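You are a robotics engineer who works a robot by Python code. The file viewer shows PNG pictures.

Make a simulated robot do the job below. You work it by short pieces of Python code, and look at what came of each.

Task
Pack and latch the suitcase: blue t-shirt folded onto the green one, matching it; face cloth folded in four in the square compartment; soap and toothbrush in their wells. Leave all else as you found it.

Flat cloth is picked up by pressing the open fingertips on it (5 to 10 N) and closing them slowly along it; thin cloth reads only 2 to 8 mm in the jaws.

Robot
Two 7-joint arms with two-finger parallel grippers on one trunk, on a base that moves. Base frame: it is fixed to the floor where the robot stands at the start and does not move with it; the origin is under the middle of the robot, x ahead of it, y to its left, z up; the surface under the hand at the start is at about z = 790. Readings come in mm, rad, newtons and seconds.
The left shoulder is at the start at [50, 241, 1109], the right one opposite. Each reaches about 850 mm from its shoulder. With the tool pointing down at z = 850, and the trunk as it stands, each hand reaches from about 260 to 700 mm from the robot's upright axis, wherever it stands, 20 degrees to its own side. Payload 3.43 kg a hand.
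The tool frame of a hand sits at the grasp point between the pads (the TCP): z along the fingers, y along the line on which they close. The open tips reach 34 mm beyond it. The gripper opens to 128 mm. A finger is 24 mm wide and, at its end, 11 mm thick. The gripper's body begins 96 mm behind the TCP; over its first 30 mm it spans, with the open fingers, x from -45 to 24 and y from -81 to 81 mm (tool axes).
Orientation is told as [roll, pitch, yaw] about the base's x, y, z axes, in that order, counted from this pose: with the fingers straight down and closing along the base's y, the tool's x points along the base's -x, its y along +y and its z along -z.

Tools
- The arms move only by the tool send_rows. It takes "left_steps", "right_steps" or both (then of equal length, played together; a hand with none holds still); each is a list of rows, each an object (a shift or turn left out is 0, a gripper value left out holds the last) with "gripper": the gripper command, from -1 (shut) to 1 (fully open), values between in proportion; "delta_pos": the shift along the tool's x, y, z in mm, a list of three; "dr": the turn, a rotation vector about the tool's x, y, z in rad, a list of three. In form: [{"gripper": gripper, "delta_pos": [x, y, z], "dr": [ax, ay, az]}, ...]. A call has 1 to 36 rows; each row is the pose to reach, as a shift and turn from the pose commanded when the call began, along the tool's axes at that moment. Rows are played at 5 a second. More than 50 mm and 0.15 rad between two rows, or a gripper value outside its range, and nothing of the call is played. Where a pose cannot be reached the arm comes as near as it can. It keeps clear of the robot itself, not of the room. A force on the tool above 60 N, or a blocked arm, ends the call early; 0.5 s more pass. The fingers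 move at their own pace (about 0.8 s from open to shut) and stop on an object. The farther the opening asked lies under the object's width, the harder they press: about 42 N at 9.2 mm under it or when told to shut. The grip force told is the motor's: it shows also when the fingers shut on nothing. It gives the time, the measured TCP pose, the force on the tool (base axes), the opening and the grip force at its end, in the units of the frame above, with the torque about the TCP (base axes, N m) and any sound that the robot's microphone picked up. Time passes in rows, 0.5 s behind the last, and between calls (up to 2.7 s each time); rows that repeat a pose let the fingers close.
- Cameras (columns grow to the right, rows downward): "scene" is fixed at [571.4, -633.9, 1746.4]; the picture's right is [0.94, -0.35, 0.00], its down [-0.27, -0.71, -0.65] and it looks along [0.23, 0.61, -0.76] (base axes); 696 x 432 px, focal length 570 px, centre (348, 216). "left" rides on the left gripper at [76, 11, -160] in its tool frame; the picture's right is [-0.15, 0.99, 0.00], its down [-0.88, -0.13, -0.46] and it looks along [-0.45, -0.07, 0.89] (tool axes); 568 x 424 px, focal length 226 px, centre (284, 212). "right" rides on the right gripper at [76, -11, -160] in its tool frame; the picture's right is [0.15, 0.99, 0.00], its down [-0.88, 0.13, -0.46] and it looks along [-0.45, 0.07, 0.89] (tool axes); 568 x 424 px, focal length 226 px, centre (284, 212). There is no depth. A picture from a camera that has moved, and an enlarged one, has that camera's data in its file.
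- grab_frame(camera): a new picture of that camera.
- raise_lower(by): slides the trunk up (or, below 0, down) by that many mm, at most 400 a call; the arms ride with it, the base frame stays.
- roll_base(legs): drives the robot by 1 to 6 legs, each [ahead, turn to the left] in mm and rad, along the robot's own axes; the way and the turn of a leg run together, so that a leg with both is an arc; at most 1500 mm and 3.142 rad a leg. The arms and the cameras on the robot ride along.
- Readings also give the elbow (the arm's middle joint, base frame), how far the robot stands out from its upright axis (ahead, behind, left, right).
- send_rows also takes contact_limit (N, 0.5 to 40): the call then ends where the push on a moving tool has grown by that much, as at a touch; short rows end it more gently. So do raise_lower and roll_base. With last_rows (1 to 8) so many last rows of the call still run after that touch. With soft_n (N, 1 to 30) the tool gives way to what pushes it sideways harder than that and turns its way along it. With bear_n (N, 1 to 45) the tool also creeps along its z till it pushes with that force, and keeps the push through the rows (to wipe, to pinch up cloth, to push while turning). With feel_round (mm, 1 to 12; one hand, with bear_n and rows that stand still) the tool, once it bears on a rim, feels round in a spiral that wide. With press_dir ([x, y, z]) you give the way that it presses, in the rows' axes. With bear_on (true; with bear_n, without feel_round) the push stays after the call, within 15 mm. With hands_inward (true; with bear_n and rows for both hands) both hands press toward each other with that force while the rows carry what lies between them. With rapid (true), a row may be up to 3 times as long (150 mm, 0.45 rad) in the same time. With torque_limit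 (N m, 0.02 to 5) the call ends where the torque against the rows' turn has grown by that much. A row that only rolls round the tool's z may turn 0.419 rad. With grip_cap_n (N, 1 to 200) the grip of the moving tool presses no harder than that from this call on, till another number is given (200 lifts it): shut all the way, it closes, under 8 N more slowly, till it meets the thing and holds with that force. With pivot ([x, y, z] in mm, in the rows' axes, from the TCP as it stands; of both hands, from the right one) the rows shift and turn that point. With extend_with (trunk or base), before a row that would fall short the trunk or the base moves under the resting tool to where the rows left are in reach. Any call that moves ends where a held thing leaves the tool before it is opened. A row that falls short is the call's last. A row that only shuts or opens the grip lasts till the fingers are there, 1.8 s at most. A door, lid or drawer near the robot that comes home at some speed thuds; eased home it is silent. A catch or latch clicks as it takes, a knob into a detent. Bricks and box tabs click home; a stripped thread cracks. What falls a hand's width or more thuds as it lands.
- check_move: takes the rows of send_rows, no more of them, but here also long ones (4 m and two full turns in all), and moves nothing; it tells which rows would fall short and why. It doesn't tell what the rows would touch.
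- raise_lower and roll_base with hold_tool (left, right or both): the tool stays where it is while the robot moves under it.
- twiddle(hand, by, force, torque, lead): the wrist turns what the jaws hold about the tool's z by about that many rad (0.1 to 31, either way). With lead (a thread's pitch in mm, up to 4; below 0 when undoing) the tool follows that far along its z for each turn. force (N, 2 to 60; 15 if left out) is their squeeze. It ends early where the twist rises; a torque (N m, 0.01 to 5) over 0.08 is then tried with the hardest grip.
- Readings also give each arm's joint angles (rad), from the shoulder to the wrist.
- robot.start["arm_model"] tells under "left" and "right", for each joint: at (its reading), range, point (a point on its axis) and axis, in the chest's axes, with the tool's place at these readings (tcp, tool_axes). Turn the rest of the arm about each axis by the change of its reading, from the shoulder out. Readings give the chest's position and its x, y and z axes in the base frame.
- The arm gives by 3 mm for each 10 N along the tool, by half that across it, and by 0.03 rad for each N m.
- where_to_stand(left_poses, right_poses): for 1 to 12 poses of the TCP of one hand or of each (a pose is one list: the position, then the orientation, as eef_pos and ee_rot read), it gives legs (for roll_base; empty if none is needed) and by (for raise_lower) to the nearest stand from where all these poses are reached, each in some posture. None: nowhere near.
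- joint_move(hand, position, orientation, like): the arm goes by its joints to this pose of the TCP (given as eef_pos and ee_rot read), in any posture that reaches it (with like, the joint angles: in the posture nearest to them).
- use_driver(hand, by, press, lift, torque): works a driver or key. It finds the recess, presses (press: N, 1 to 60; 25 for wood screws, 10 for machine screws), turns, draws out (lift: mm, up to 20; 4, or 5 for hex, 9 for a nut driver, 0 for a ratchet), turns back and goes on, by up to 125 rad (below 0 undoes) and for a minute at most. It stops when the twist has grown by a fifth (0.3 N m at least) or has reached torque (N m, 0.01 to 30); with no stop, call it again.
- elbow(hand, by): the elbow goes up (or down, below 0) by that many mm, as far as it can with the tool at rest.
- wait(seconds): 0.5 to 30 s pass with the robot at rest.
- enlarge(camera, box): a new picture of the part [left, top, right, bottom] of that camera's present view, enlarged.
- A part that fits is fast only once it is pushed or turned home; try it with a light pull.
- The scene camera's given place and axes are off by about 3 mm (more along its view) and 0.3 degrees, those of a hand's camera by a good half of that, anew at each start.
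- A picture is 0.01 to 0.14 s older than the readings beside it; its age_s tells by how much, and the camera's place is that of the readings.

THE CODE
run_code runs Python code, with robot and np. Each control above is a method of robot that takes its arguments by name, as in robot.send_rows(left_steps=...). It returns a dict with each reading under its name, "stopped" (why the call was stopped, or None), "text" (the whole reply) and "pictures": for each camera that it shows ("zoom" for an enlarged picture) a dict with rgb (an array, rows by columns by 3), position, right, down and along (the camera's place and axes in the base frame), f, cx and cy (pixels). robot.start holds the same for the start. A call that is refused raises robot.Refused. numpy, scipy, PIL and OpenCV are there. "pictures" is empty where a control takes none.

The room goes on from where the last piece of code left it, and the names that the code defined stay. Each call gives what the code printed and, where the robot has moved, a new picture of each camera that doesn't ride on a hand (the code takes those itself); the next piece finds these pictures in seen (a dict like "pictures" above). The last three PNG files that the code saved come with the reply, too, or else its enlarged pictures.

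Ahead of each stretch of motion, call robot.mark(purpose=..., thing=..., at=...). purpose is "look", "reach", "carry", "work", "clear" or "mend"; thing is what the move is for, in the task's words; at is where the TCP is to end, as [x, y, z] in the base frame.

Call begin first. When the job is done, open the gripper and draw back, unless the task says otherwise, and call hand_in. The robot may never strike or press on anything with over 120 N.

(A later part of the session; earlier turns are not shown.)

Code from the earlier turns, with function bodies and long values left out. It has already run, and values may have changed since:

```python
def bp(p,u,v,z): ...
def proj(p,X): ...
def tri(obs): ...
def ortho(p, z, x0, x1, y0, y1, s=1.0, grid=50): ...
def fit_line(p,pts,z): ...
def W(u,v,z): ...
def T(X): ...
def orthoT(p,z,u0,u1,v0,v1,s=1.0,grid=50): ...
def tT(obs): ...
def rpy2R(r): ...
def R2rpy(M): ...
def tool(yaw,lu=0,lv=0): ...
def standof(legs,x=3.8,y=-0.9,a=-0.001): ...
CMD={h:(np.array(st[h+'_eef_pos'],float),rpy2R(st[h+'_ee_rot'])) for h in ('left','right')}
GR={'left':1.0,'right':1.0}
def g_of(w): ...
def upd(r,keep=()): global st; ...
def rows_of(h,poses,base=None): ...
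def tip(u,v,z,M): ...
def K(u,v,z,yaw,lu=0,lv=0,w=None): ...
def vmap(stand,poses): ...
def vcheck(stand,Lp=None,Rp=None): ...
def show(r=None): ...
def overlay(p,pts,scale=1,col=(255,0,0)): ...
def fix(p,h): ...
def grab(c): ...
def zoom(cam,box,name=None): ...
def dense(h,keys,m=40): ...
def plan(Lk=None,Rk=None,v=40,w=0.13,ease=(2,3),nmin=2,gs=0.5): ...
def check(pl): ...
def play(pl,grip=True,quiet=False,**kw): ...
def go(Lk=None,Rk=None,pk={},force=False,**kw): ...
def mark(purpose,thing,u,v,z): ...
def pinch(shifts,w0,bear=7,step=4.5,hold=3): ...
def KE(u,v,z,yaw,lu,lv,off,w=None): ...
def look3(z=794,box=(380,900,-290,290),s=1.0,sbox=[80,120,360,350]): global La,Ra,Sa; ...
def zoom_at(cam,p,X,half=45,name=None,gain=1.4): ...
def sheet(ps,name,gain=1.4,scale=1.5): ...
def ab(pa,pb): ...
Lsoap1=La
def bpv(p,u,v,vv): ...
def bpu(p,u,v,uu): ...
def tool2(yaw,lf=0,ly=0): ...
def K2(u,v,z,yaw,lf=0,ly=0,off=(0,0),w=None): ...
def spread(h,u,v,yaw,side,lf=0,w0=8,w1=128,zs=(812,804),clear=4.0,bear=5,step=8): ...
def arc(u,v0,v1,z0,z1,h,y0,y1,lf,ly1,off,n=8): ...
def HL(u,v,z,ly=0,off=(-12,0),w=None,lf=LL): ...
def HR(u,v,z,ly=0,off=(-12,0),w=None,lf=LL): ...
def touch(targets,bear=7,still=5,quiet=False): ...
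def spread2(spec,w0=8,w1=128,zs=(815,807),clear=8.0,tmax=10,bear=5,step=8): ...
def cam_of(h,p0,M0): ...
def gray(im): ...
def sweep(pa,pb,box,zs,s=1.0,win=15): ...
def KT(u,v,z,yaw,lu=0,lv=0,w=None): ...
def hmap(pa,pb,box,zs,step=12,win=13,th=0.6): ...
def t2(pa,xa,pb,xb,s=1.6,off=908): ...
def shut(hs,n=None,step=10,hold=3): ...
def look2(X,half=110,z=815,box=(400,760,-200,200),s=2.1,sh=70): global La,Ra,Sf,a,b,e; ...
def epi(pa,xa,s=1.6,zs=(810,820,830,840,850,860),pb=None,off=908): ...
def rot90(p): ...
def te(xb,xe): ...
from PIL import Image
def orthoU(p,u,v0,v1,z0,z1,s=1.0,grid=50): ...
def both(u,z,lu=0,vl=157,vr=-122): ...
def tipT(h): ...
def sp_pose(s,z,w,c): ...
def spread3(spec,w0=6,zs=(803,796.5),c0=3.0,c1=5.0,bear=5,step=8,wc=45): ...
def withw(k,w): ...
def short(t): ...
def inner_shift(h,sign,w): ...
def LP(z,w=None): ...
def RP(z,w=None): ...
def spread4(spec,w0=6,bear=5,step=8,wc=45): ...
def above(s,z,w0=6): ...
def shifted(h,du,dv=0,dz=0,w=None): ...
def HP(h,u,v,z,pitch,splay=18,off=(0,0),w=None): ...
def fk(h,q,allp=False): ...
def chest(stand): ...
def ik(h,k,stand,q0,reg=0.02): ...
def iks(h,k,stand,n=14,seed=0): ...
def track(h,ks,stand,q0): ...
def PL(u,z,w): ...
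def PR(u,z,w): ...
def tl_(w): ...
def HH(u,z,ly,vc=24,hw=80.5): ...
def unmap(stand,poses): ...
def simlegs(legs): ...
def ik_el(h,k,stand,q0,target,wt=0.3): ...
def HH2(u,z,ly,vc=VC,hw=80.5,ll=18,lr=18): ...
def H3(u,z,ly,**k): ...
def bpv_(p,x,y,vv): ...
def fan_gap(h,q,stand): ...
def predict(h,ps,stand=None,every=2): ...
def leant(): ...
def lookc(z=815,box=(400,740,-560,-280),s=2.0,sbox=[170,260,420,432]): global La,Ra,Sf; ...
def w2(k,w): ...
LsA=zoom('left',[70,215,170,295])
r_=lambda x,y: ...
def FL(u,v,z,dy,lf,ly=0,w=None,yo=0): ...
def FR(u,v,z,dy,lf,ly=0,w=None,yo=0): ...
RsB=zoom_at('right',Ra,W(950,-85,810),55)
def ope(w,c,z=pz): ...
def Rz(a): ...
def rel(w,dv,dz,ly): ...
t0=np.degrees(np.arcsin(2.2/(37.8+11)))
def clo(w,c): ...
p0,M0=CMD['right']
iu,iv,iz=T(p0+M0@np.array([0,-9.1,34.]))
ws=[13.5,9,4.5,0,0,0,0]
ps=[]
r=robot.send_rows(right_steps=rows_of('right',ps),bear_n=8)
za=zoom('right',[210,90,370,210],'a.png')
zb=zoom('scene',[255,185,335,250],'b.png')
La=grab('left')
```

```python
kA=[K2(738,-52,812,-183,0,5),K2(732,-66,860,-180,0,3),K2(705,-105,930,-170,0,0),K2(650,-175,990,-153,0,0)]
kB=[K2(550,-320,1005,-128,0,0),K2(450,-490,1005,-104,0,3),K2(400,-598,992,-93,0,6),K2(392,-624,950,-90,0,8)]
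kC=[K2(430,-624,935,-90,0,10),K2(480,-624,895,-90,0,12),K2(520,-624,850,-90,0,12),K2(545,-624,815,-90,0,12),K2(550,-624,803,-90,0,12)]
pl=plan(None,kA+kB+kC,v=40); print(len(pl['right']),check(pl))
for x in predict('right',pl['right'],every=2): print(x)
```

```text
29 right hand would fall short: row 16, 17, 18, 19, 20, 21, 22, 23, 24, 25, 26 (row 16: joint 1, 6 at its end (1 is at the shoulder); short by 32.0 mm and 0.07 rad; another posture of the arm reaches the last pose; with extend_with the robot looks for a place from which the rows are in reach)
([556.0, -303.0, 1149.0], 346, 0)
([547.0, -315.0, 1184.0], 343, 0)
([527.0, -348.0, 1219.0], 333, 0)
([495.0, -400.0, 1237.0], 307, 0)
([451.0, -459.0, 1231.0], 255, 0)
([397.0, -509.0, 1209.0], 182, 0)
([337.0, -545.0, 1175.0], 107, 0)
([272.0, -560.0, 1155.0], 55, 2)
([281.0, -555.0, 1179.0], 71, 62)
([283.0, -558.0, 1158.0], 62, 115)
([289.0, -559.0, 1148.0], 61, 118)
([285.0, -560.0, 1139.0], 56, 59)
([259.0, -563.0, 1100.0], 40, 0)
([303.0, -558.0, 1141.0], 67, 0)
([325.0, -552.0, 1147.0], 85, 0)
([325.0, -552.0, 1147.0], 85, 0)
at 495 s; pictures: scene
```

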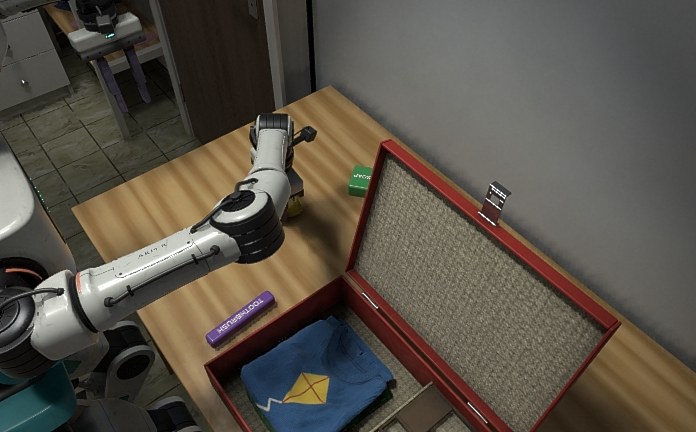

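```python
here=(203.6,-10.9,-0.6)
def mk(lyB,lfB,zt=1000):
    kB=[K2(550,-320,zt,-128,lfB*0.5,lyB*0.4),K2(455,-490,zt,-104,lfB,lyB*0.8),K2(405,-598,zt-12,-93,lfB,lyB),K2(398,-624,948,-90,lfB,lyB)]
    kC=[K2(432,-624,932,-90,lfB*0.8,lyB*0.7),K2(480,-624,895,-90,lfB*0.4,lyB*0.2),K2(520,-624,850,-90,0,6),K2(545,-624,815,-90,0,12),K2(550,-624,803,-90,0,12)]
    return kB,kC
for dz in (0,60,110):
    for lyB,lfB in [(0,0),(-10,0),(0,-10),(-10,-10),(10,-15)]:
        kB,kC=mk(lyB,lfB); pl=plan(None,kA+kB+kC,v=40)['right']
        print(dz,lyB,lfB,short(vcheck(here+(dz,),None,pl))[:140])
```

```text
0 0 0 right hand would fall short: row 16, 17, 18, 19, 20, 21, 22, 23, 24, 25, 26 (row 16: joint 1, 6 at its end (1 is at the shoulder); short by 
0 -10 0 OK
0 0 -10 right hand would fall short: row 16, 17, 18, 19, 20, 21, 22, 23, 24, 25, 26, 27 (row 16: joint 1, 6 at its end (1 is at the shoulder); short
0 -10 -10 right hand would fall short: row 16, 17, 18, 19, 20, 21, 22, 23, 24, 25, 26, 27 (row 16: joint 1, 6 at its end (1 is at the shoulder); short
0 10 -15 right hand would fall short: row 16, 17, 18, 19, 20, 21, 22, 23, 24, 25 (row 16: joint 1, 3, 6 at its end (1 is at the shoulder); short by 2
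60 0 0 OK
60 -10 0 OK
60 0 -10 OK
60 -10 -10 OK
60 10 -15 right hand would fall short: row 16, 17, 18, 19, 20, 21, 22, 23, 24 (row 16: joint 3, 6 at its end (1 is at the shoulder); short by 8.0 mm a
110 0 0 OK
110 -10 0 OK
110 0 -10 OK
110 -10 -10 OK
110 10 -15 OK
at 495 s; pictures: scene
```

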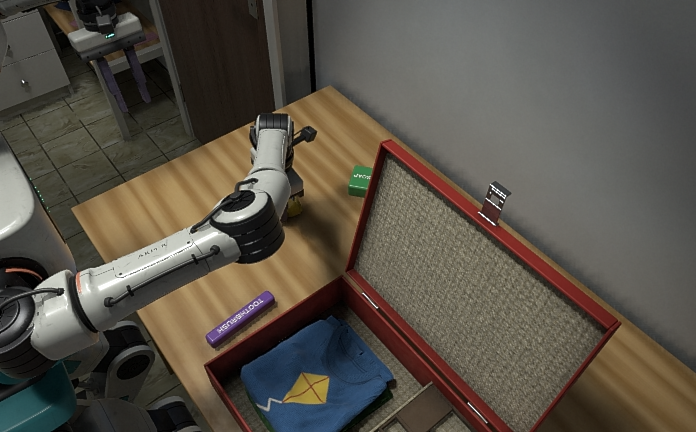

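```python
mark('carry','face cloth',550,-624,837)
go(None,kA,pk=dict(v=26,w=0.09,ease=(3,2)))
Sa=grab('scene'); Ra=grab('right'); La=grab('left')
zb=zoom_at('scene',Sa,W(650,-175,940),55)
za=zoom('right',[170,60,400,240])
sheet([za,zb],'s.png',1.5,1.4)
```

```text
13 rows; every row is in reach
t 498.2 stopped None base [203.6 -10.9] -0.6 chest z 1112.4
  left tip [599.6 260.2 976.2] z [0.01, -0.17, -0.98] y [-1.0, -0.0, -0.01] w 40.9 gf 0.0 F [ 0.2  0.3 -1.4] elb [ 394.8  507.  1145. ] q [1.77, 1.15, -1.38, 1.95, -1.24, 1.75, -0.7]
  right tip [ 650.2 -174.   986.6] z [-0.01, 0.0, -1.0] y [0.45, -0.89, -0.01] w 3.5 gf 41.8 F [ 0.6  0.8 -0.2] elb [ 478.2 -419.2 1236. ] q [2.08, 0.64, -1.79, 1.69, -1.15, 1.61, 0.54]
at 499 s; pictures: scene, s.png
```

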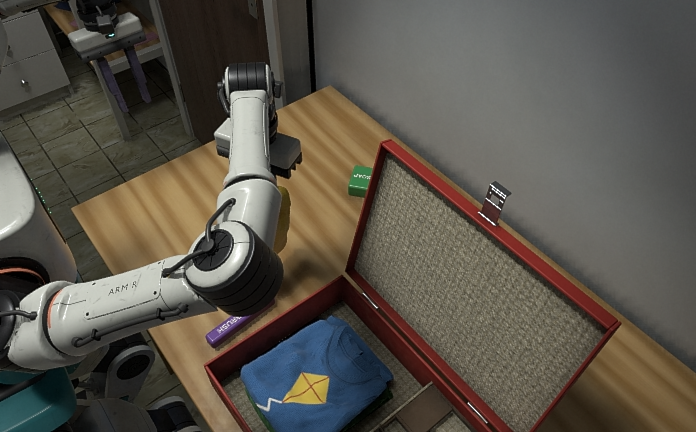

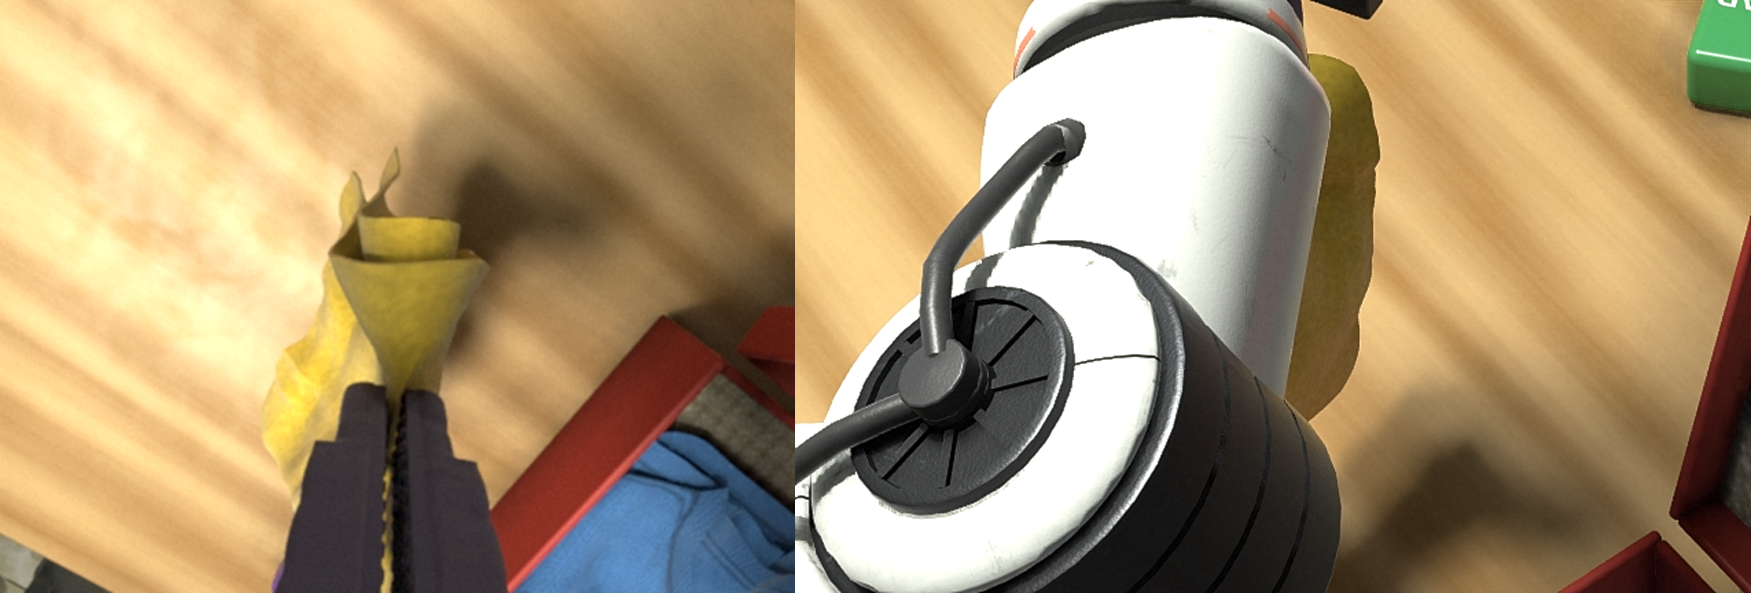

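```python
p0,M0=CMD['right']; tip=p0+34*M0[:,2]
def ray(p,x,y):
    d=np.array(p['along'])+np.array(p['right'])*(x-p['cx'])/p['f']+np.array(p['down'])*(y-p['cy'])/p['f']; return np.array(p['position']),d/np.linalg.norm(d)
def intool(X): return np.round(M0.T@(X-tip),0)
sc=zb['rgb'].shape[0]/(424*1.4)
for (x,y) in [(1320,55),(1360,70),(1378,150),(1372,240),(1358,350),(1312,420)]:
    o,d=ray(zb,(x-795)*sc,y*sc)
    out=[]
    for z in (960,920,890,870):
        X=o+d*(z-o[2])/d[2]; out.append(intool(X).tolist())
    print((x,y),out)
sc=za['rgb'].shape[0]/(424*1.4)
for (x,y) in [(355,172),(397,148),(332,255),(488,262),(265,410),(285,350)]:
    o,d=ray(za,x*sc,y*sc); out=[]
    for z in (980,950,900,870):
        X=o+d*(z-o[2])/d[2]; out.append(intool(X).tolist())
    print('R',(x,y),out)
```

```text
(1320, 55) [[90.0, -31.0, 30.0], [122.0, -53.0, 70.0], [146.0, -70.0, 100.0], [162.0, -81.0, 120.0]]
(1360, 70) [[90.0, -15.0, 30.0], [122.0, -36.0, 70.0], [146.0, -52.0, 100.0], [162.0, -62.0, 120.0]]
(1378, 150) [[59.0, 9.0, 30.0], [89.0, -11.0, 70.0], [112.0, -26.0, 100.0], [127.0, -36.0, 120.0]]
(1372, 240) [[22.0, 27.0, 30.0], [51.0, 8.0, 70.0], [72.0, -6.0, 100.0], [86.0, -16.0, 120.0]]
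(1358, 350) [[-21.0, 45.0, 30.0], [5.0, 27.0, 70.0], [25.0, 14.0, 100.0], [38.0, 5.0, 120.0]]
(1312, 420) [[-52.0, 46.0, 30.0], [-28.0, 28.0, 70.0], [-9.0, 14.0, 100.0], [3.0, 5.0, 120.0]]
R (355, 172) [[63.0, -20.0, 10.0], [61.0, -22.0, 40.0], [58.0, -24.0, 90.0], [56.0, -25.0, 120.0]]
R (397, 148) [[70.0, -11.0, 10.0], [69.0, -11.0, 40.0], [67.0, -11.0, 90.0], [66.0, -11.0, 120.0]]
R (332, 255) [[43.0, -24.0, 10.0], [38.0, -26.0, 40.0], [29.0, -29.0, 90.0], [24.0, -31.0, 120.0]]
R (488, 262) [[47.0, 16.0, 10.0], [43.0, 21.0, 40.0], [35.0, 28.0, 90.0], [31.0, 32.0, 120.0]]
R (265, 410) [[-2.0, -38.0, 10.0], [-14.0, -42.0, 40.0], [-34.0, -49.0, 90.0], [-46.0, -53.0, 120.0]]
R (285, 350) [[16.0, -34.0, 10.0], [7.0, -37.0, 40.0], [-8.0, -43.0, 90.0], [-17.0, -46.0, 120.0]]
at 499 s; pictures: none, as the robot has not moved
```

```python
def ray(p,u,v): return np.array(p['along'])+np.array(p['right'])*(u-p['cx'])/p['f']+np.array(p['down'])*(v-p['cy'])/p['f']
kB=[K2(560,-310,1008,-130,0,-5),K2(458,-490,1006,-104,0,-10),K2(408,-598,992,-93,0,-12),K2(402,-624,952,-90,0,-11)]
kC1=[K2(432,-624,936,-90,0,-8),K2(470,-624,912,-90,0,-4)]
pl=plan(None,kB+kC1,v=34,w=0.1,ease=(3,2)); print(check(pl)); print(predict('right',pl['right'],every=3))
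```

```text
every row is in reach
[([474.0, -428.0, 1239.0], 285, 0), ([427.0, -481.0, 1228.0], 226, 0), ([347.0, -538.0, 1187.0], 122, 0), ([253.0, -563.0, 1131.0], 42, 0), ([126.0, -533.0, 1160.0], 69, 0), ([84.0, -512.0, 1150.0], 61, 0), ([127.0, -535.0, 1150.0], 39, 0), ([162.0, -548.0, 1145.0], 37, 0)]
at 499 s; pictures: scene
```

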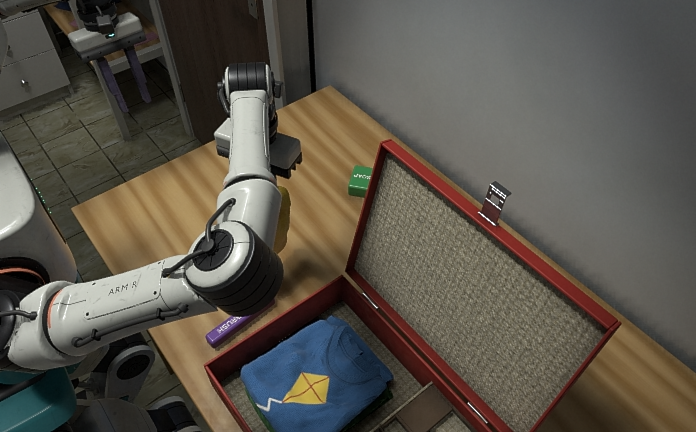

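```python
r=play(pl); leant()
Sa=grab('scene'); Ra=grab('right')
za=zoom('right',[130,20,440,260])
zb=zoom('scene',[200,300,460,432])
sheet([za,zb],'s.png',1.5,1.3)
Image.fromarray(Ra['rgb']).resize((1136,848),Image.LANCZOS).save('o3.png')
```

```text
t 504.1 stopped None base [203.6 -10.9] -0.6 chest z 1112.4
  left tip [599.7 260.2 976.2] z [0.01, -0.17, -0.98] y [-1.0, 0.0, -0.01] w 40.9 gf 0.1 F [-0.1  1.4 -2.1] elb [ 394.8  507.  1145. ] q [1.77, 1.15, -1.38, 1.95, -1.24, 1.75, -0.7]
  right tip [ 471.2 -624.1  909. ] z [0.06, 0.0, -1.0] y [1.0, -0.0, 0.06] w 3.5 gf 42.1 F [-0.2 -0.   0.4] elb [ 165.5 -547.2 1143. ] q [1.3, 1.91, -1.19, 1.7, -1.45, 1.62, -1.76]
[]
at 505 s; pictures: scene, s.png, o3.png
```

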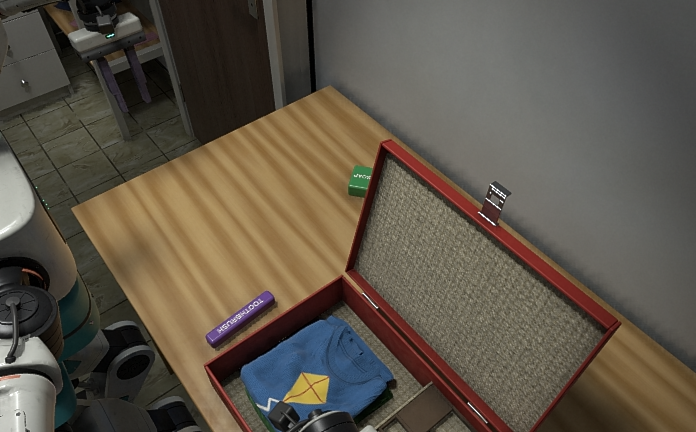

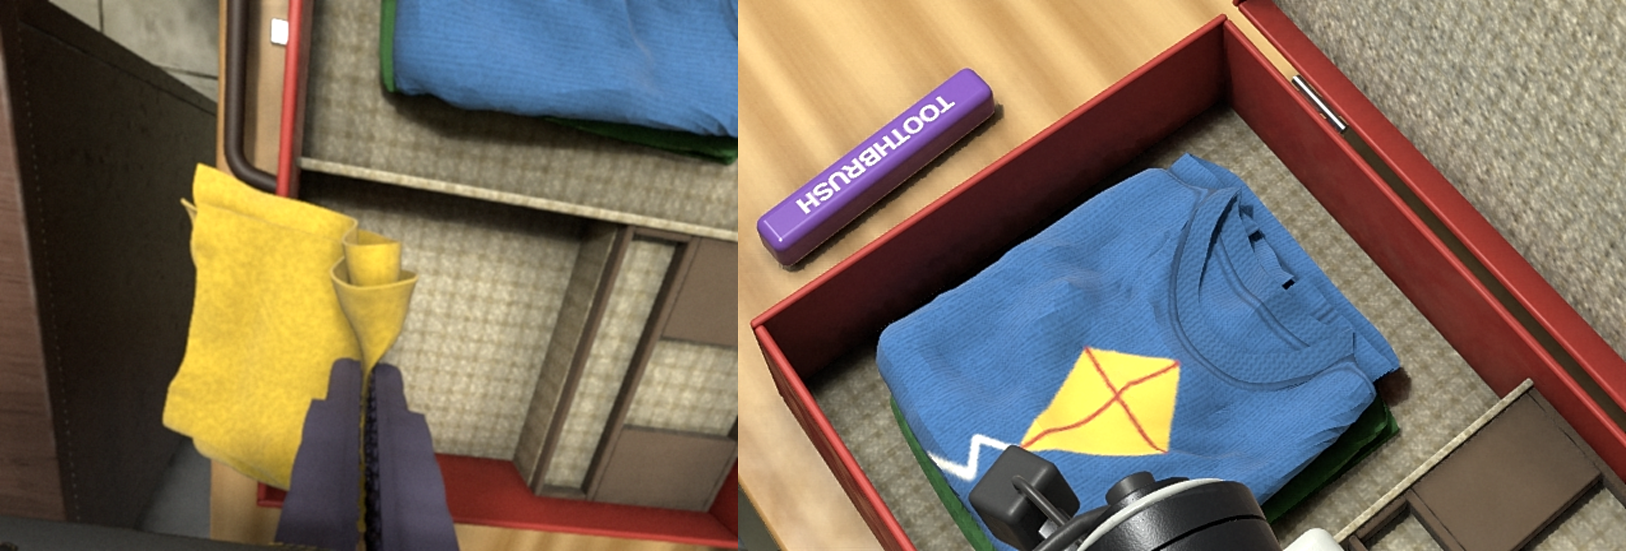

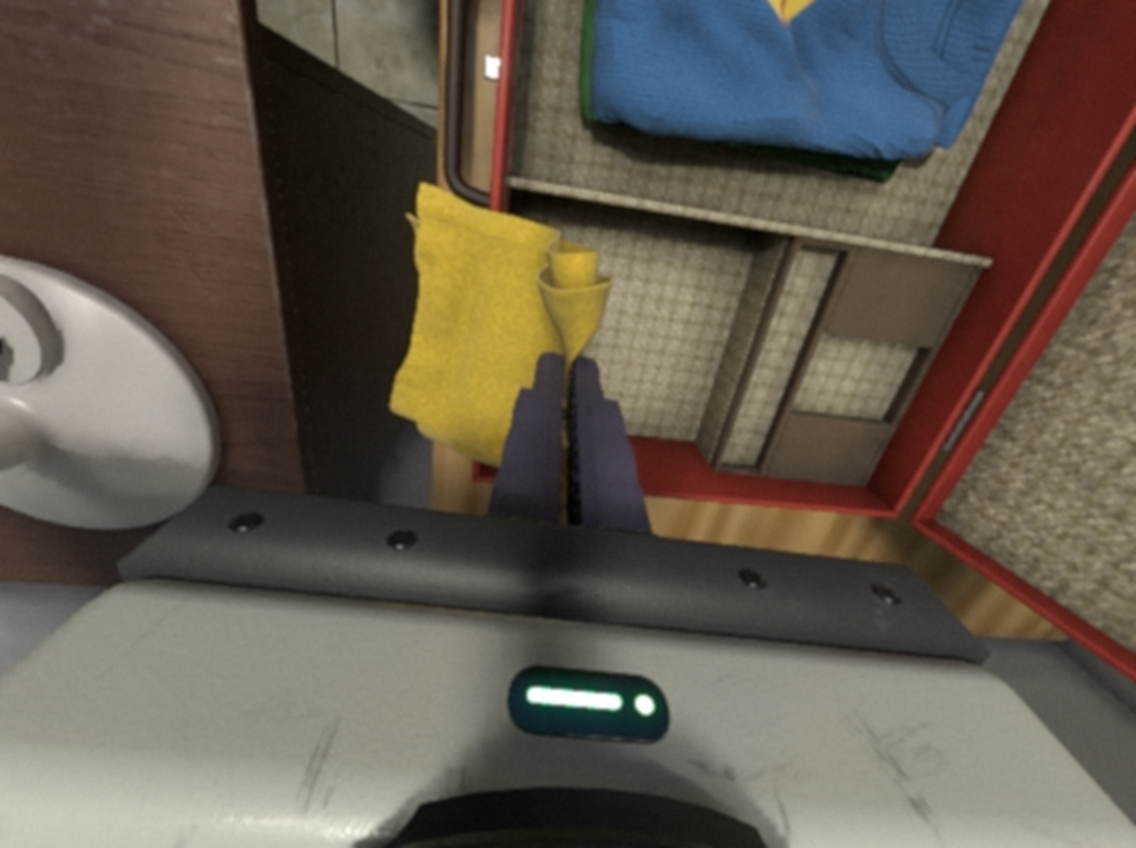

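```python
Rw1=zoom('right',[330,100,510,270],'w1.png'); Rstud1=zoom('right',[205,0,295,110],'st1.png'); Rfull1=Ra
Image.fromarray(np.hstack([orthoT(za,866,350,620,-740,-500,2.4,25),orthoT(Rw1,839,580,740,-730,-520,2.4*270/160,25)[:648]])).save('o2.png')
```

```text
at 505 s; pictures: w1.png, st1.png, o2.png
```

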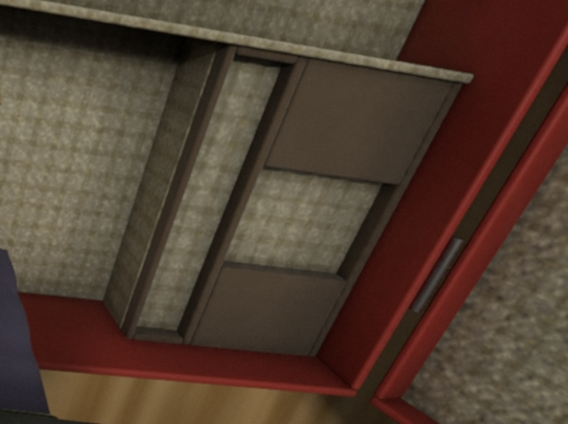

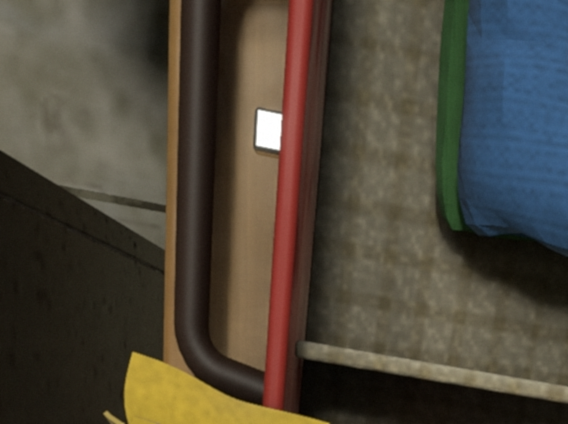

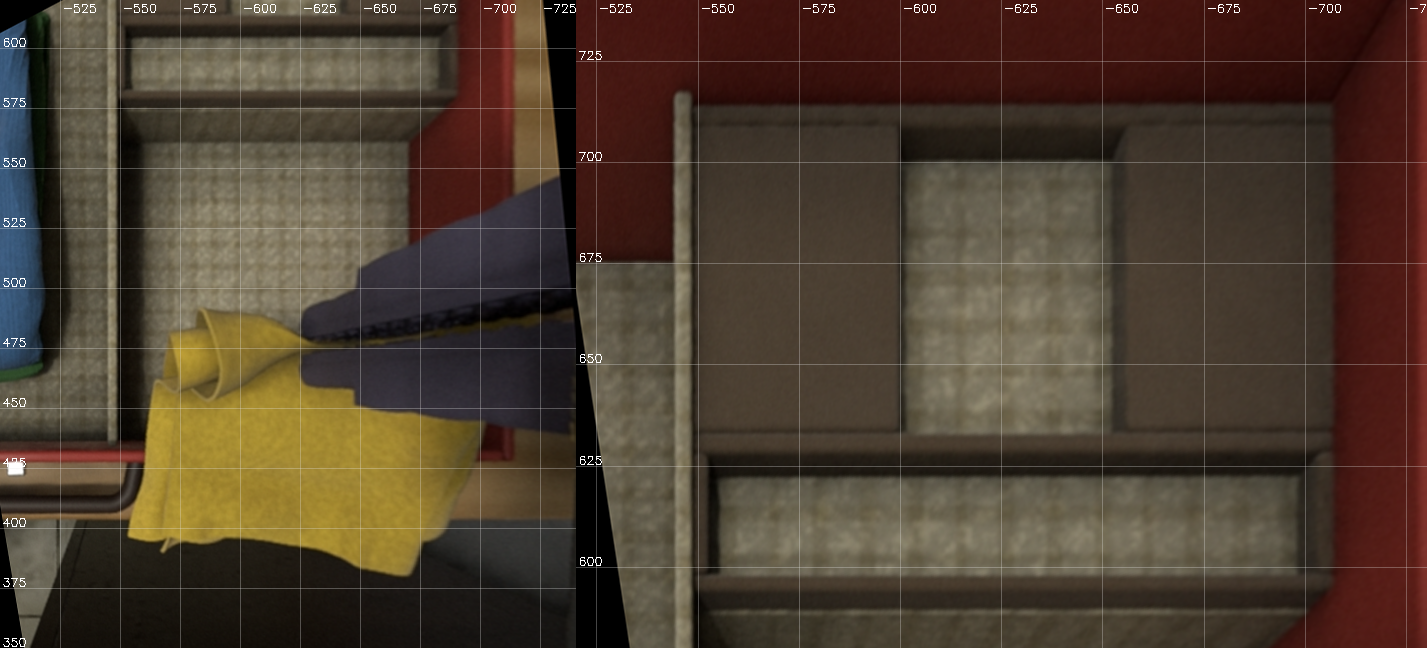

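```python
kC2=[K2(505,-624,880,-90,0,0),K2(532,-624,848,-90,0,3),K2(548,-624,822,-90,0,5),K2(553,-624,810,-90,0,5)]
go(None,kC2,pk=dict(v=18,w=0.1,ease=(2,2))); leant()
Ra=grab('right')
za=zoom('right',[130,40,440,280])
sheet([za],'s.png',1.5,2)
Image.fromarray(np.clip(orthoT(za,800,400,640,-740,-500,3,25)*1.4,0,255).astype(np.uint8)).save('o2.png')
```

```text
10 rows; every row is in reach
t 507.0 stopped None base [203.6 -10.9] -0.6 chest z 1112.6
  left tip [599.4 260.6 976.2] z [0.01, -0.18, -0.98] y [-1.0, 0.0, -0.01] w 40.9 gf 0.1 F [ 0.4  0.8 -1.8] elb [ 394.8  507.  1145. ] q [1.77, 1.15, -1.38, 1.95, -1.24, 1.75, -0.7]
  right tip [ 554.5 -622.4  808.6] z [-0.09, 0.0, -1.0] y [1.0, -0.0, -0.09] w 3.8 gf 42.3 F [-0.2  0.6  6.4] elb [ 285.8 -558.3 1103. ] q [1.15, 1.51, -1.23, 1.36, -1.59, 1.57, -1.72]
[]
at 507 s; pictures: scene, s.png, o2.png
```

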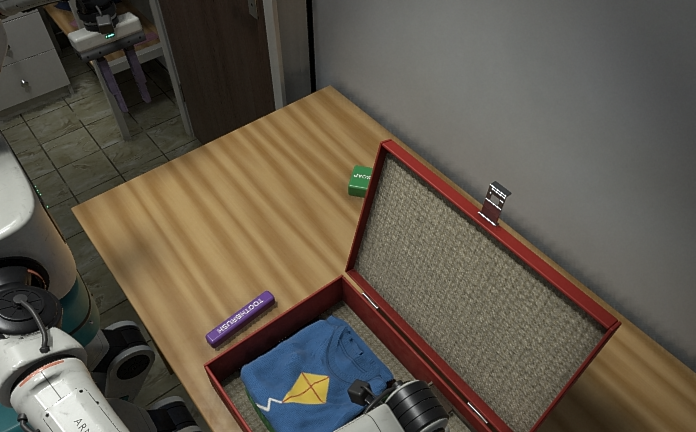

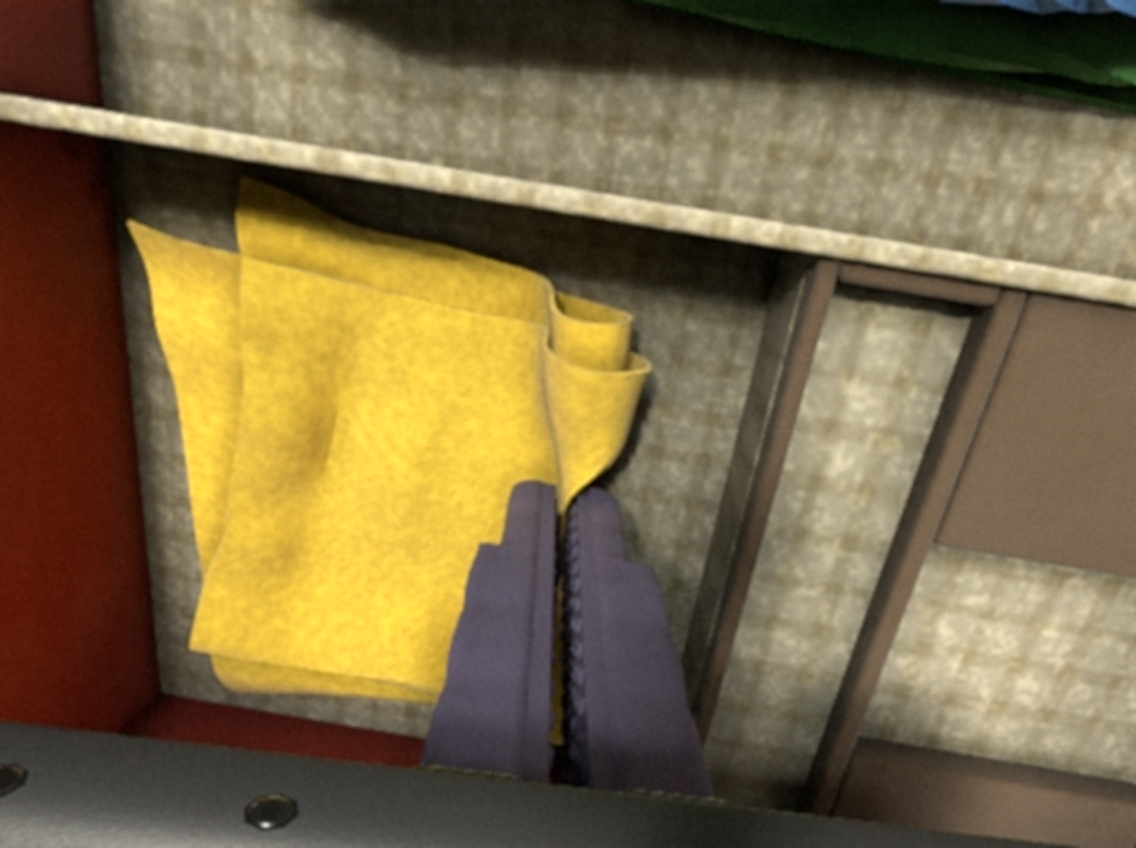

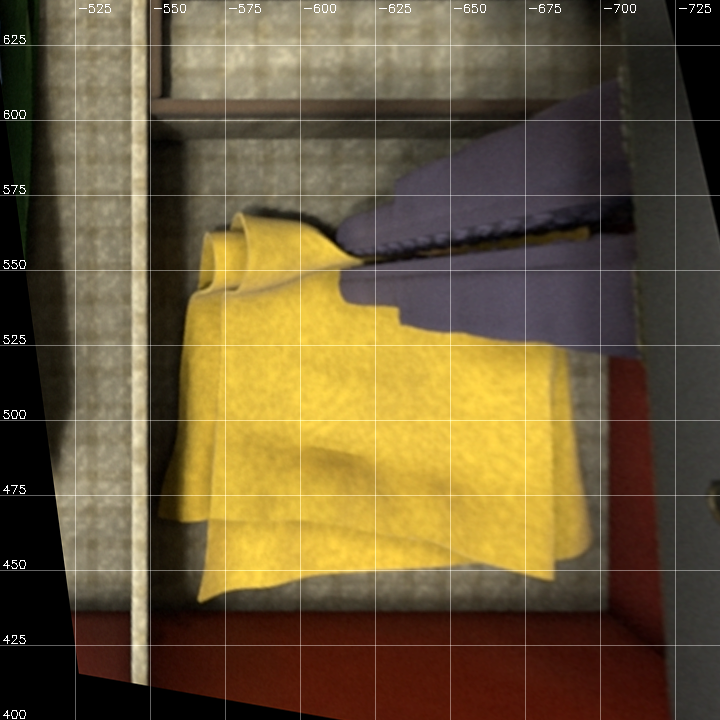

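```python
mark('clear','face cloth',548,-622,905)
ps=[K2(553.5,-623,811,-90,0,5,w=10),K2(553,-623,813,-90,0,4,w=18),K2(552.5,-623,819,-90,0,3,w=25),K2(552,-623,832,-90,0,2,w=28),K2(551,-623,852,-90,0,1,w=28),K2(549,-622,870,-90,0,0,w=28)]
play({'right':ps}); leant()
Ra=grab('right')
za=zoom('right',[150,60,420,280])
sheet([za],'s.png',1.5,2)
Image.fromarray(np.clip(orthoT(za,803,400,640,-740,-500,3,25)*1.4,0,255).astype(np.uint8)).save('o2.png')
```

```text
t 508.6 stopped None base [203.6 -10.9] -0.6 chest z 1112.4
  left tip [599.5 260.1 976.4] z [0.01, -0.17, -0.98] y [-1.0, 0.0, -0.01] w 40.9 gf 0.0 F [ 0.7  0.6 -1.2] elb [ 394.8  507.  1145. ] q [1.77, 1.15, -1.38, 1.95, -1.24, 1.75, -0.7]
  right tip [ 550.2 -621.2  867.3] z [-0.0, -0.0, -1.0] y [1.0, 0.0, -0.0] w 27.6 gf 0.0 F [ 1.  -0.3  0.7] elb [ 257.  -559.6 1118. ] q [1.21, 1.61, -1.14, 1.47, -1.57, 1.64, -1.72]
[]
at 509 s; pictures: scene, s.png, o2.png
```

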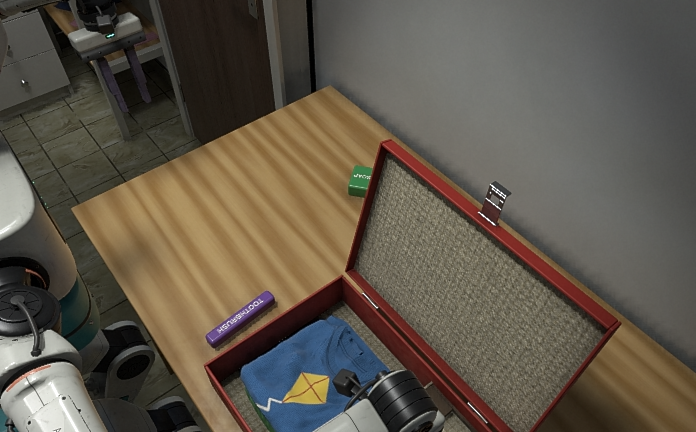

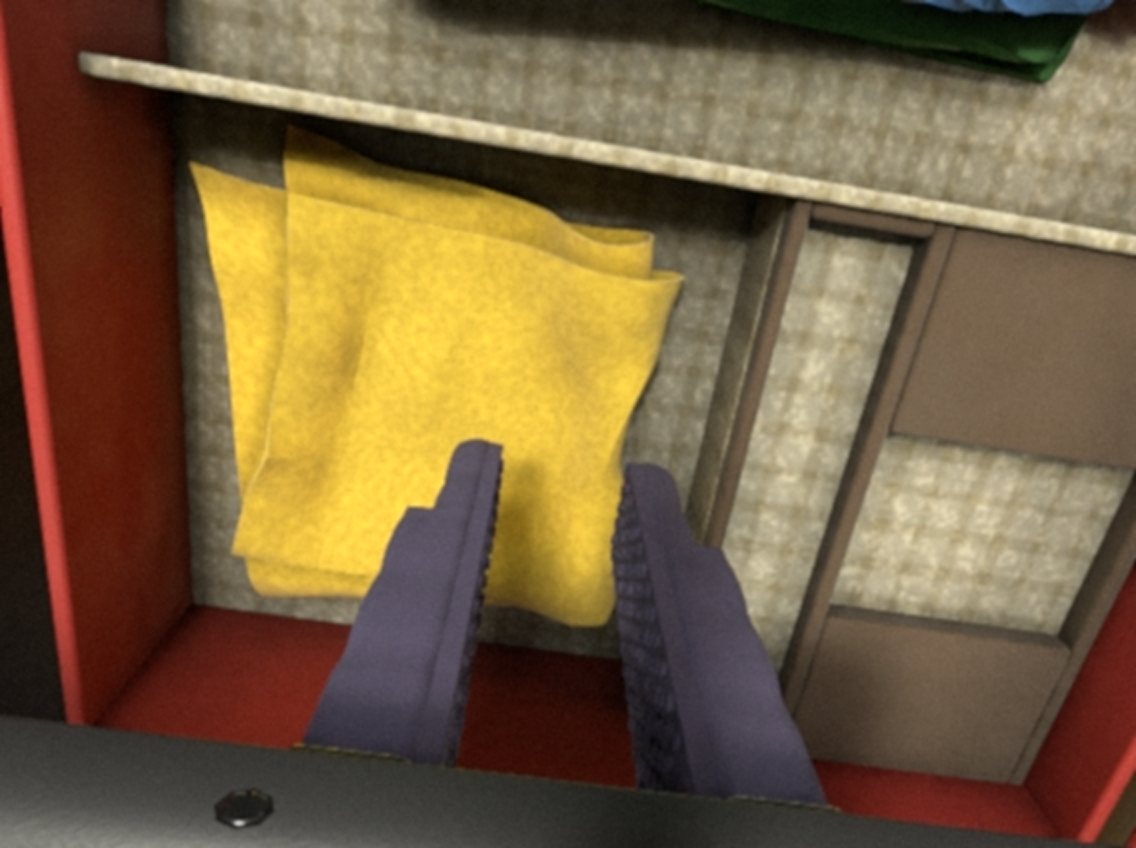

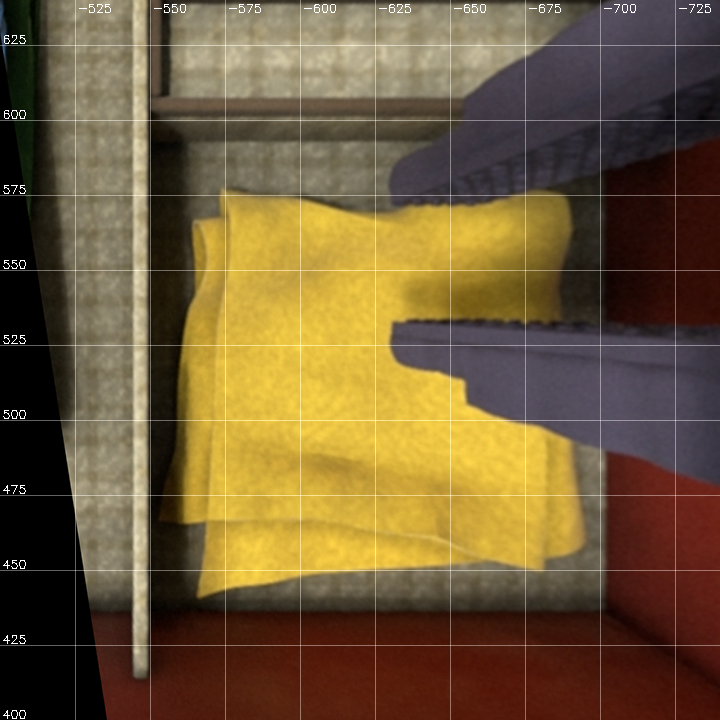

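```python
za=zoom('right',[185,80,265,140]); zb=zoom('right',[250,90,330,150]); zc=zoom('right',[190,160,270,220])
sheet([za,zb,zc],'s.png',1.5,1.1)
Rw2=zoom('right',[320,90,490,270],'w2.png')
```

```text
at 509 s; pictures: s.png, w2.png
```

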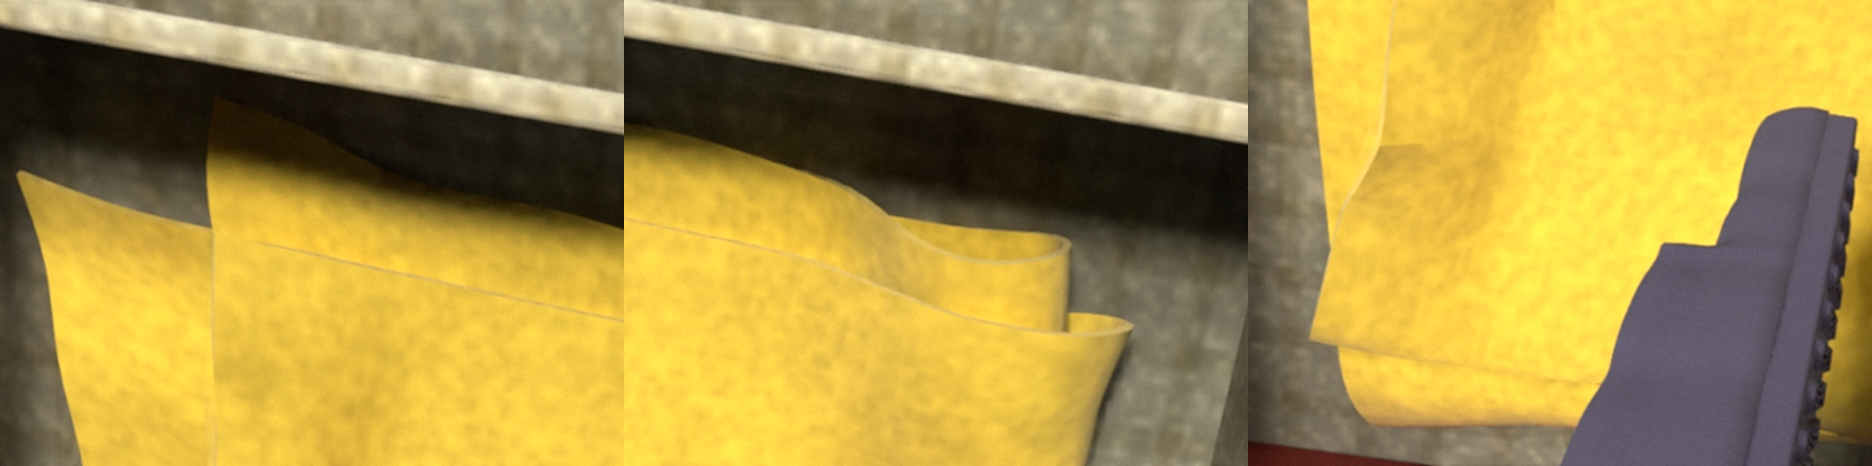

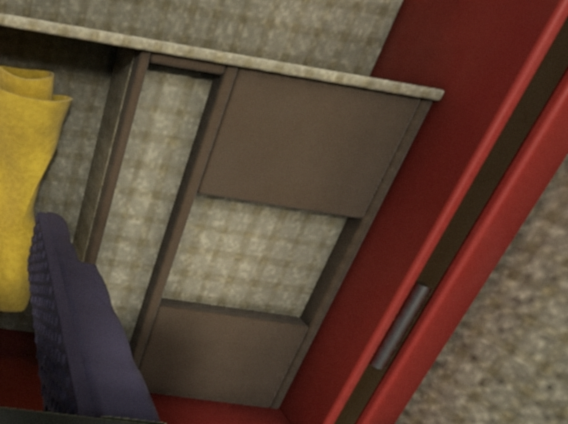

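```python
for nm,a1,a2 in [('soap nl',(264,167),(200,194)),('soap fl',(398,184),(362,219)),('soap nr',(224,262),(162,298)),('soap fr',(346,277),(310,324)),('floor fl',(383,184),(347,217)),('floor fr',(338,274),(302,318)),('tray fl',(462,84),(432,100)),('tray nl',(226,44),(139,51)),('tray fr',(315,356),(281,408))]:
    X,e=tri([(Rw1,*a1),(Rw2,*a2)]); print(nm,T(X),e)
print(T(Rw1['position']),T(Rw2['position']))
Image.fromarray(np.clip(np.hstack([orthoT(p,839,580,730,-720,-530,4.5,25) for p in (Rw1,Rw2)])*1.6,0,255).astype(np.uint8)).save('o2.png')
```

```text
soap nl [ 636.2 -600.7  835.4] [array([ 0. , -0.5]), array([0. , 0.6])]
soap fl [ 708.8 -599.4  838.7] [array([-0. ,  0.3]), array([ 0.1, -0.3])]
soap nr [ 634.4 -652.9  837.2] [array([-0.3, -1.4]), array([0.2, 1.7])]
soap fr [ 710.7 -655.1  835.8] [array([0.2, 0.7]), array([-0.2, -0.8])]
floor fl [ 706.7 -601.5  832.3] [array([-0. , -0.3]), array([0.1, 0.4])]
floor fr [ 709.6 -655.5  830.7] [array([-0.1, -0.1]), array([0.1, 0.1])]
tray fl [ 711.3 -548.7  841.3] [array([ 0.3, -0.7]), array([-0.3,  0.9])]
tray nl [ 593.9 -549.1  836.4] [array([ 0. , -0.1]), array([0. , 0.1])]
tray fr [ 718.8 -709.   834.5] [array([-0.1, -0.1]), array([0.1, 0.1])]
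[ 447.6 -547.5 1101.7] [ 538.5 -544.6 1060.6]
at 509 s; pictures: o2.png
```

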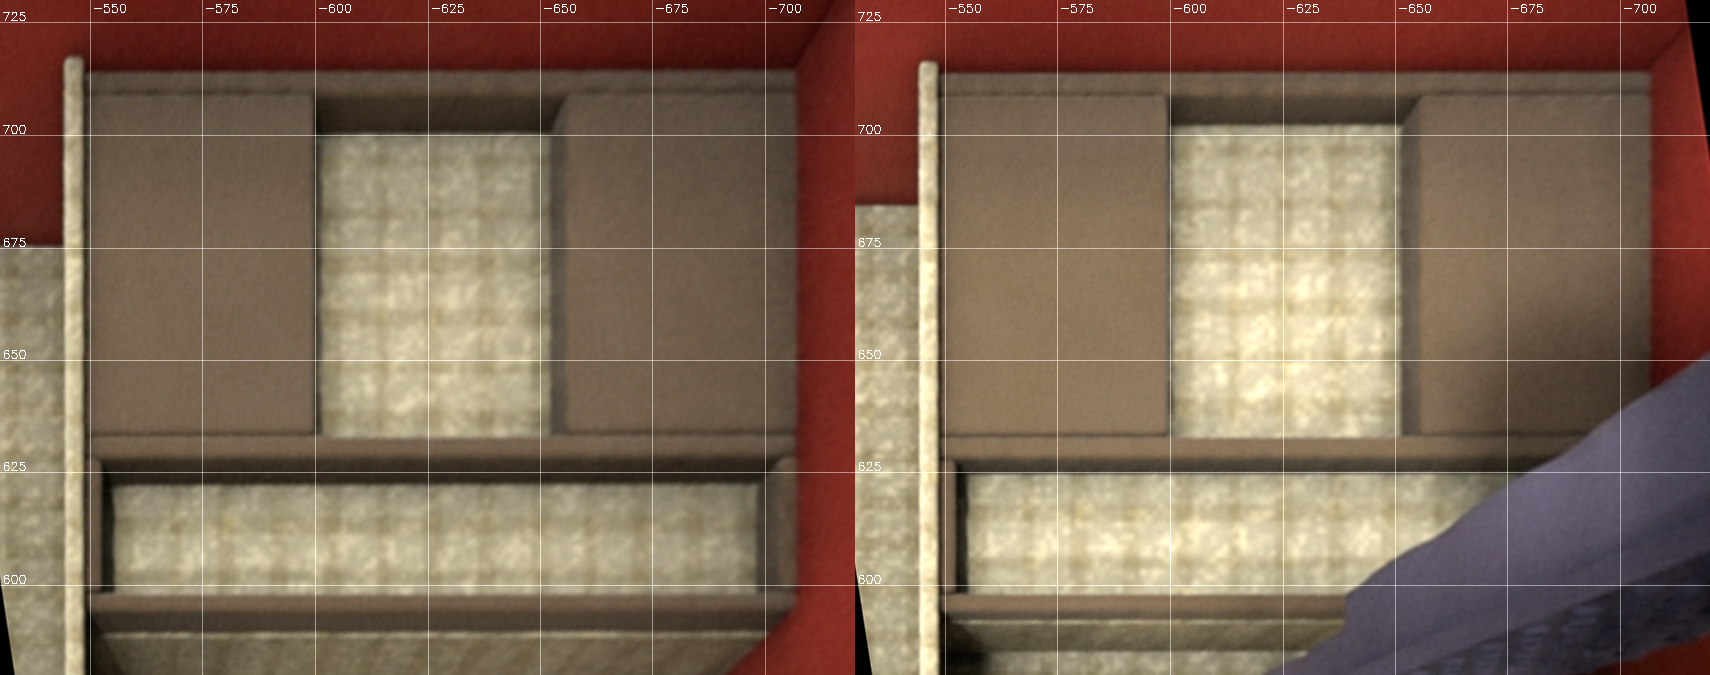

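```python
Ss=zoom('scene',[335,158,395,203])
for nm in ['LsA','RsB','Lsoap1']:
    p=globals()[nm]; print(nm,p['rgb'].shape,T(p['position']))
Image.fromarray(np.hstack([np.clip(p['rgb'][:424]*1.3,0,255).astype(np.uint8) for p in (Ss,LsA,RsB)])).save('s.png')
Image.fromarray(np.clip(np.hstack([orthoT(p,822,880,1010,-150,-20,3.5,10) for p in (Ss,LsA,RsB,Lsoap1)])*1.3,0,255).astype(np.uint8)).save('o2.png')
```

```text
LsA (424, 568, 3) [ 575.8 -166.6 1204.9]
RsB (424, 568, 3) [ 845.1   19.4 1060.3]
Lsoap1 (424, 568, 3) [ 693.1  -84.8 1072.5]
at 509 s; pictures: s.png, o2.png
```

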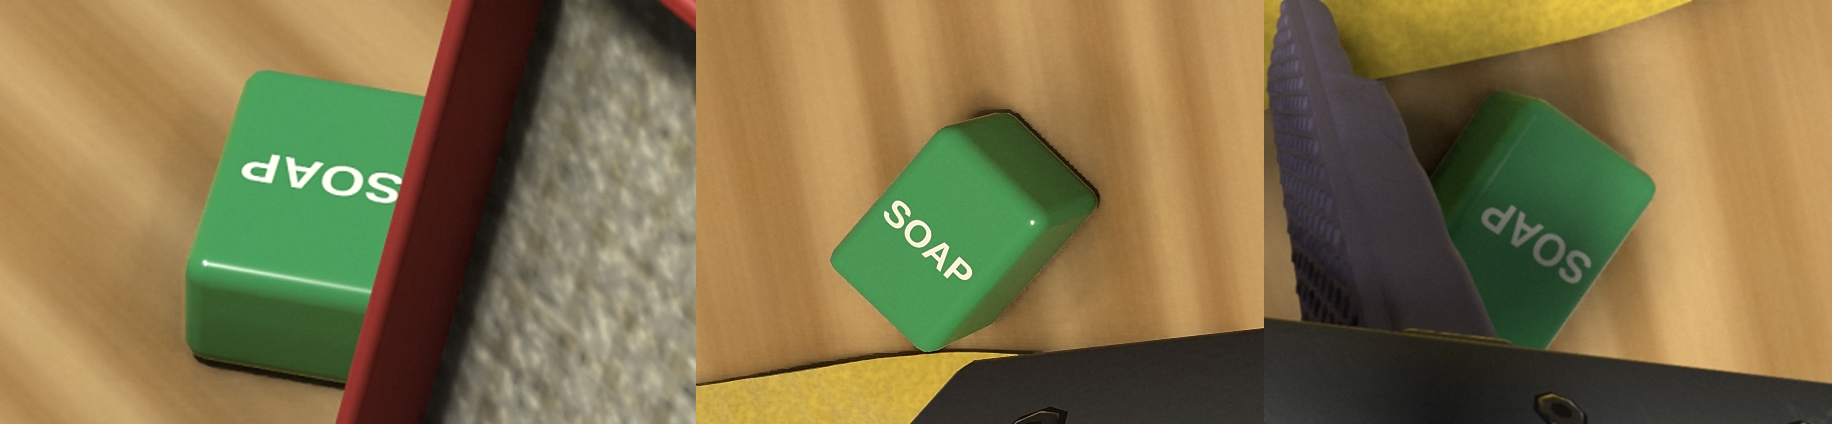

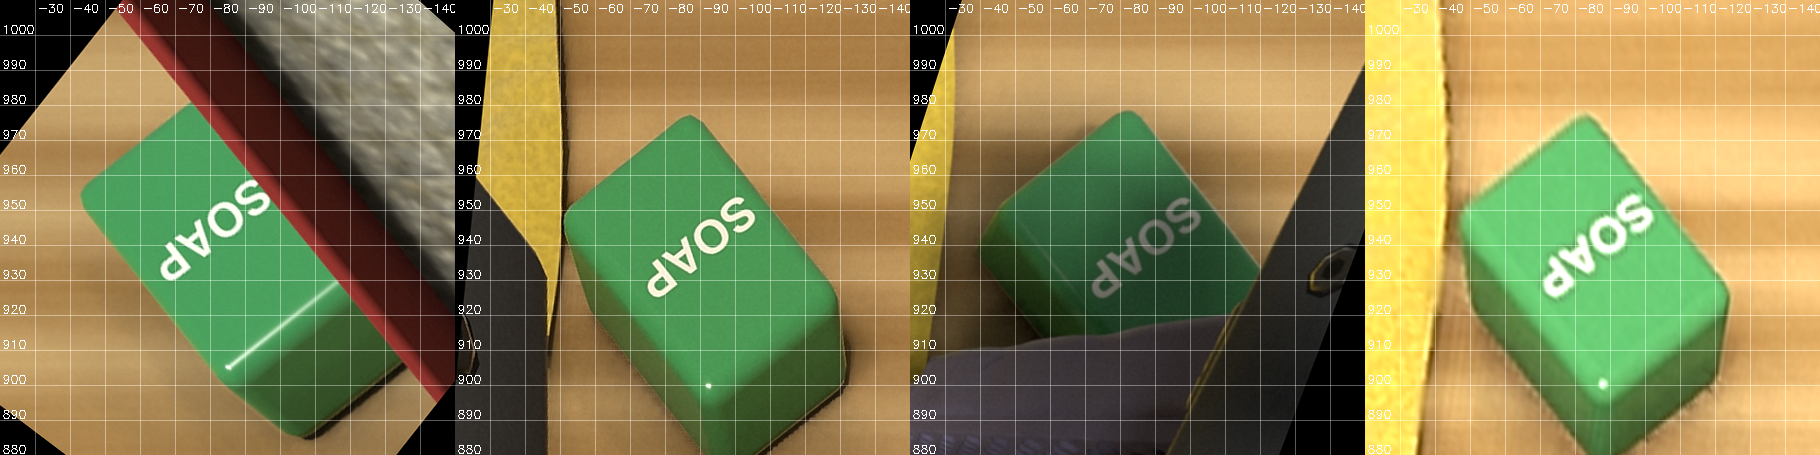

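```python
ys=-141.5
kS=[K2(552,-615,905,-92,0,0,w=36),K2(565,-500,935,-103,3,0,w=50),K2(605,-300,935,-122,10,0,w=66),K2(730,-160,915,-136,20,0,w=74),K2(860,-118,880,ys,28,0,w=74),K2(920,-102,855,ys,30,0,w=74)]
pl=plan(None,kS,v=44,w=0.12,ease=(2,3)); print(len(pl['right']),check(pl)); print(predict('right',pl['right'],every=2))
print(short(vcheck(None,None,[k[:2] for k in kS]+[K2(942.5,-84,808,ys,30,0)[:2]])))
```

```text
20 every row is in reach
[([257.0, -563.0, 1119.0], 41, 0), ([265.0, -563.0, 1118.0], 43, 0), ([281.0, -562.0, 1115.0], 48, 0), ([312.0, -557.0, 1108.0], 65, 0), ([365.0, -541.0, 1099.0], 108, 0), ([425.0, -509.0, 1089.0], 172, 0), ([475.0, -466.0, 1079.0], 236, 0), ([507.0, -423.0, 1069.0], 280, 0), ([530.0, -378.0, 1059.0], 313, 0), ([547.0, -333.0, 1059.0], 335, 0), ([549.0, -324.0, 1058.0], 339, 0)]
OK
at 509 s; pictures: scene
```

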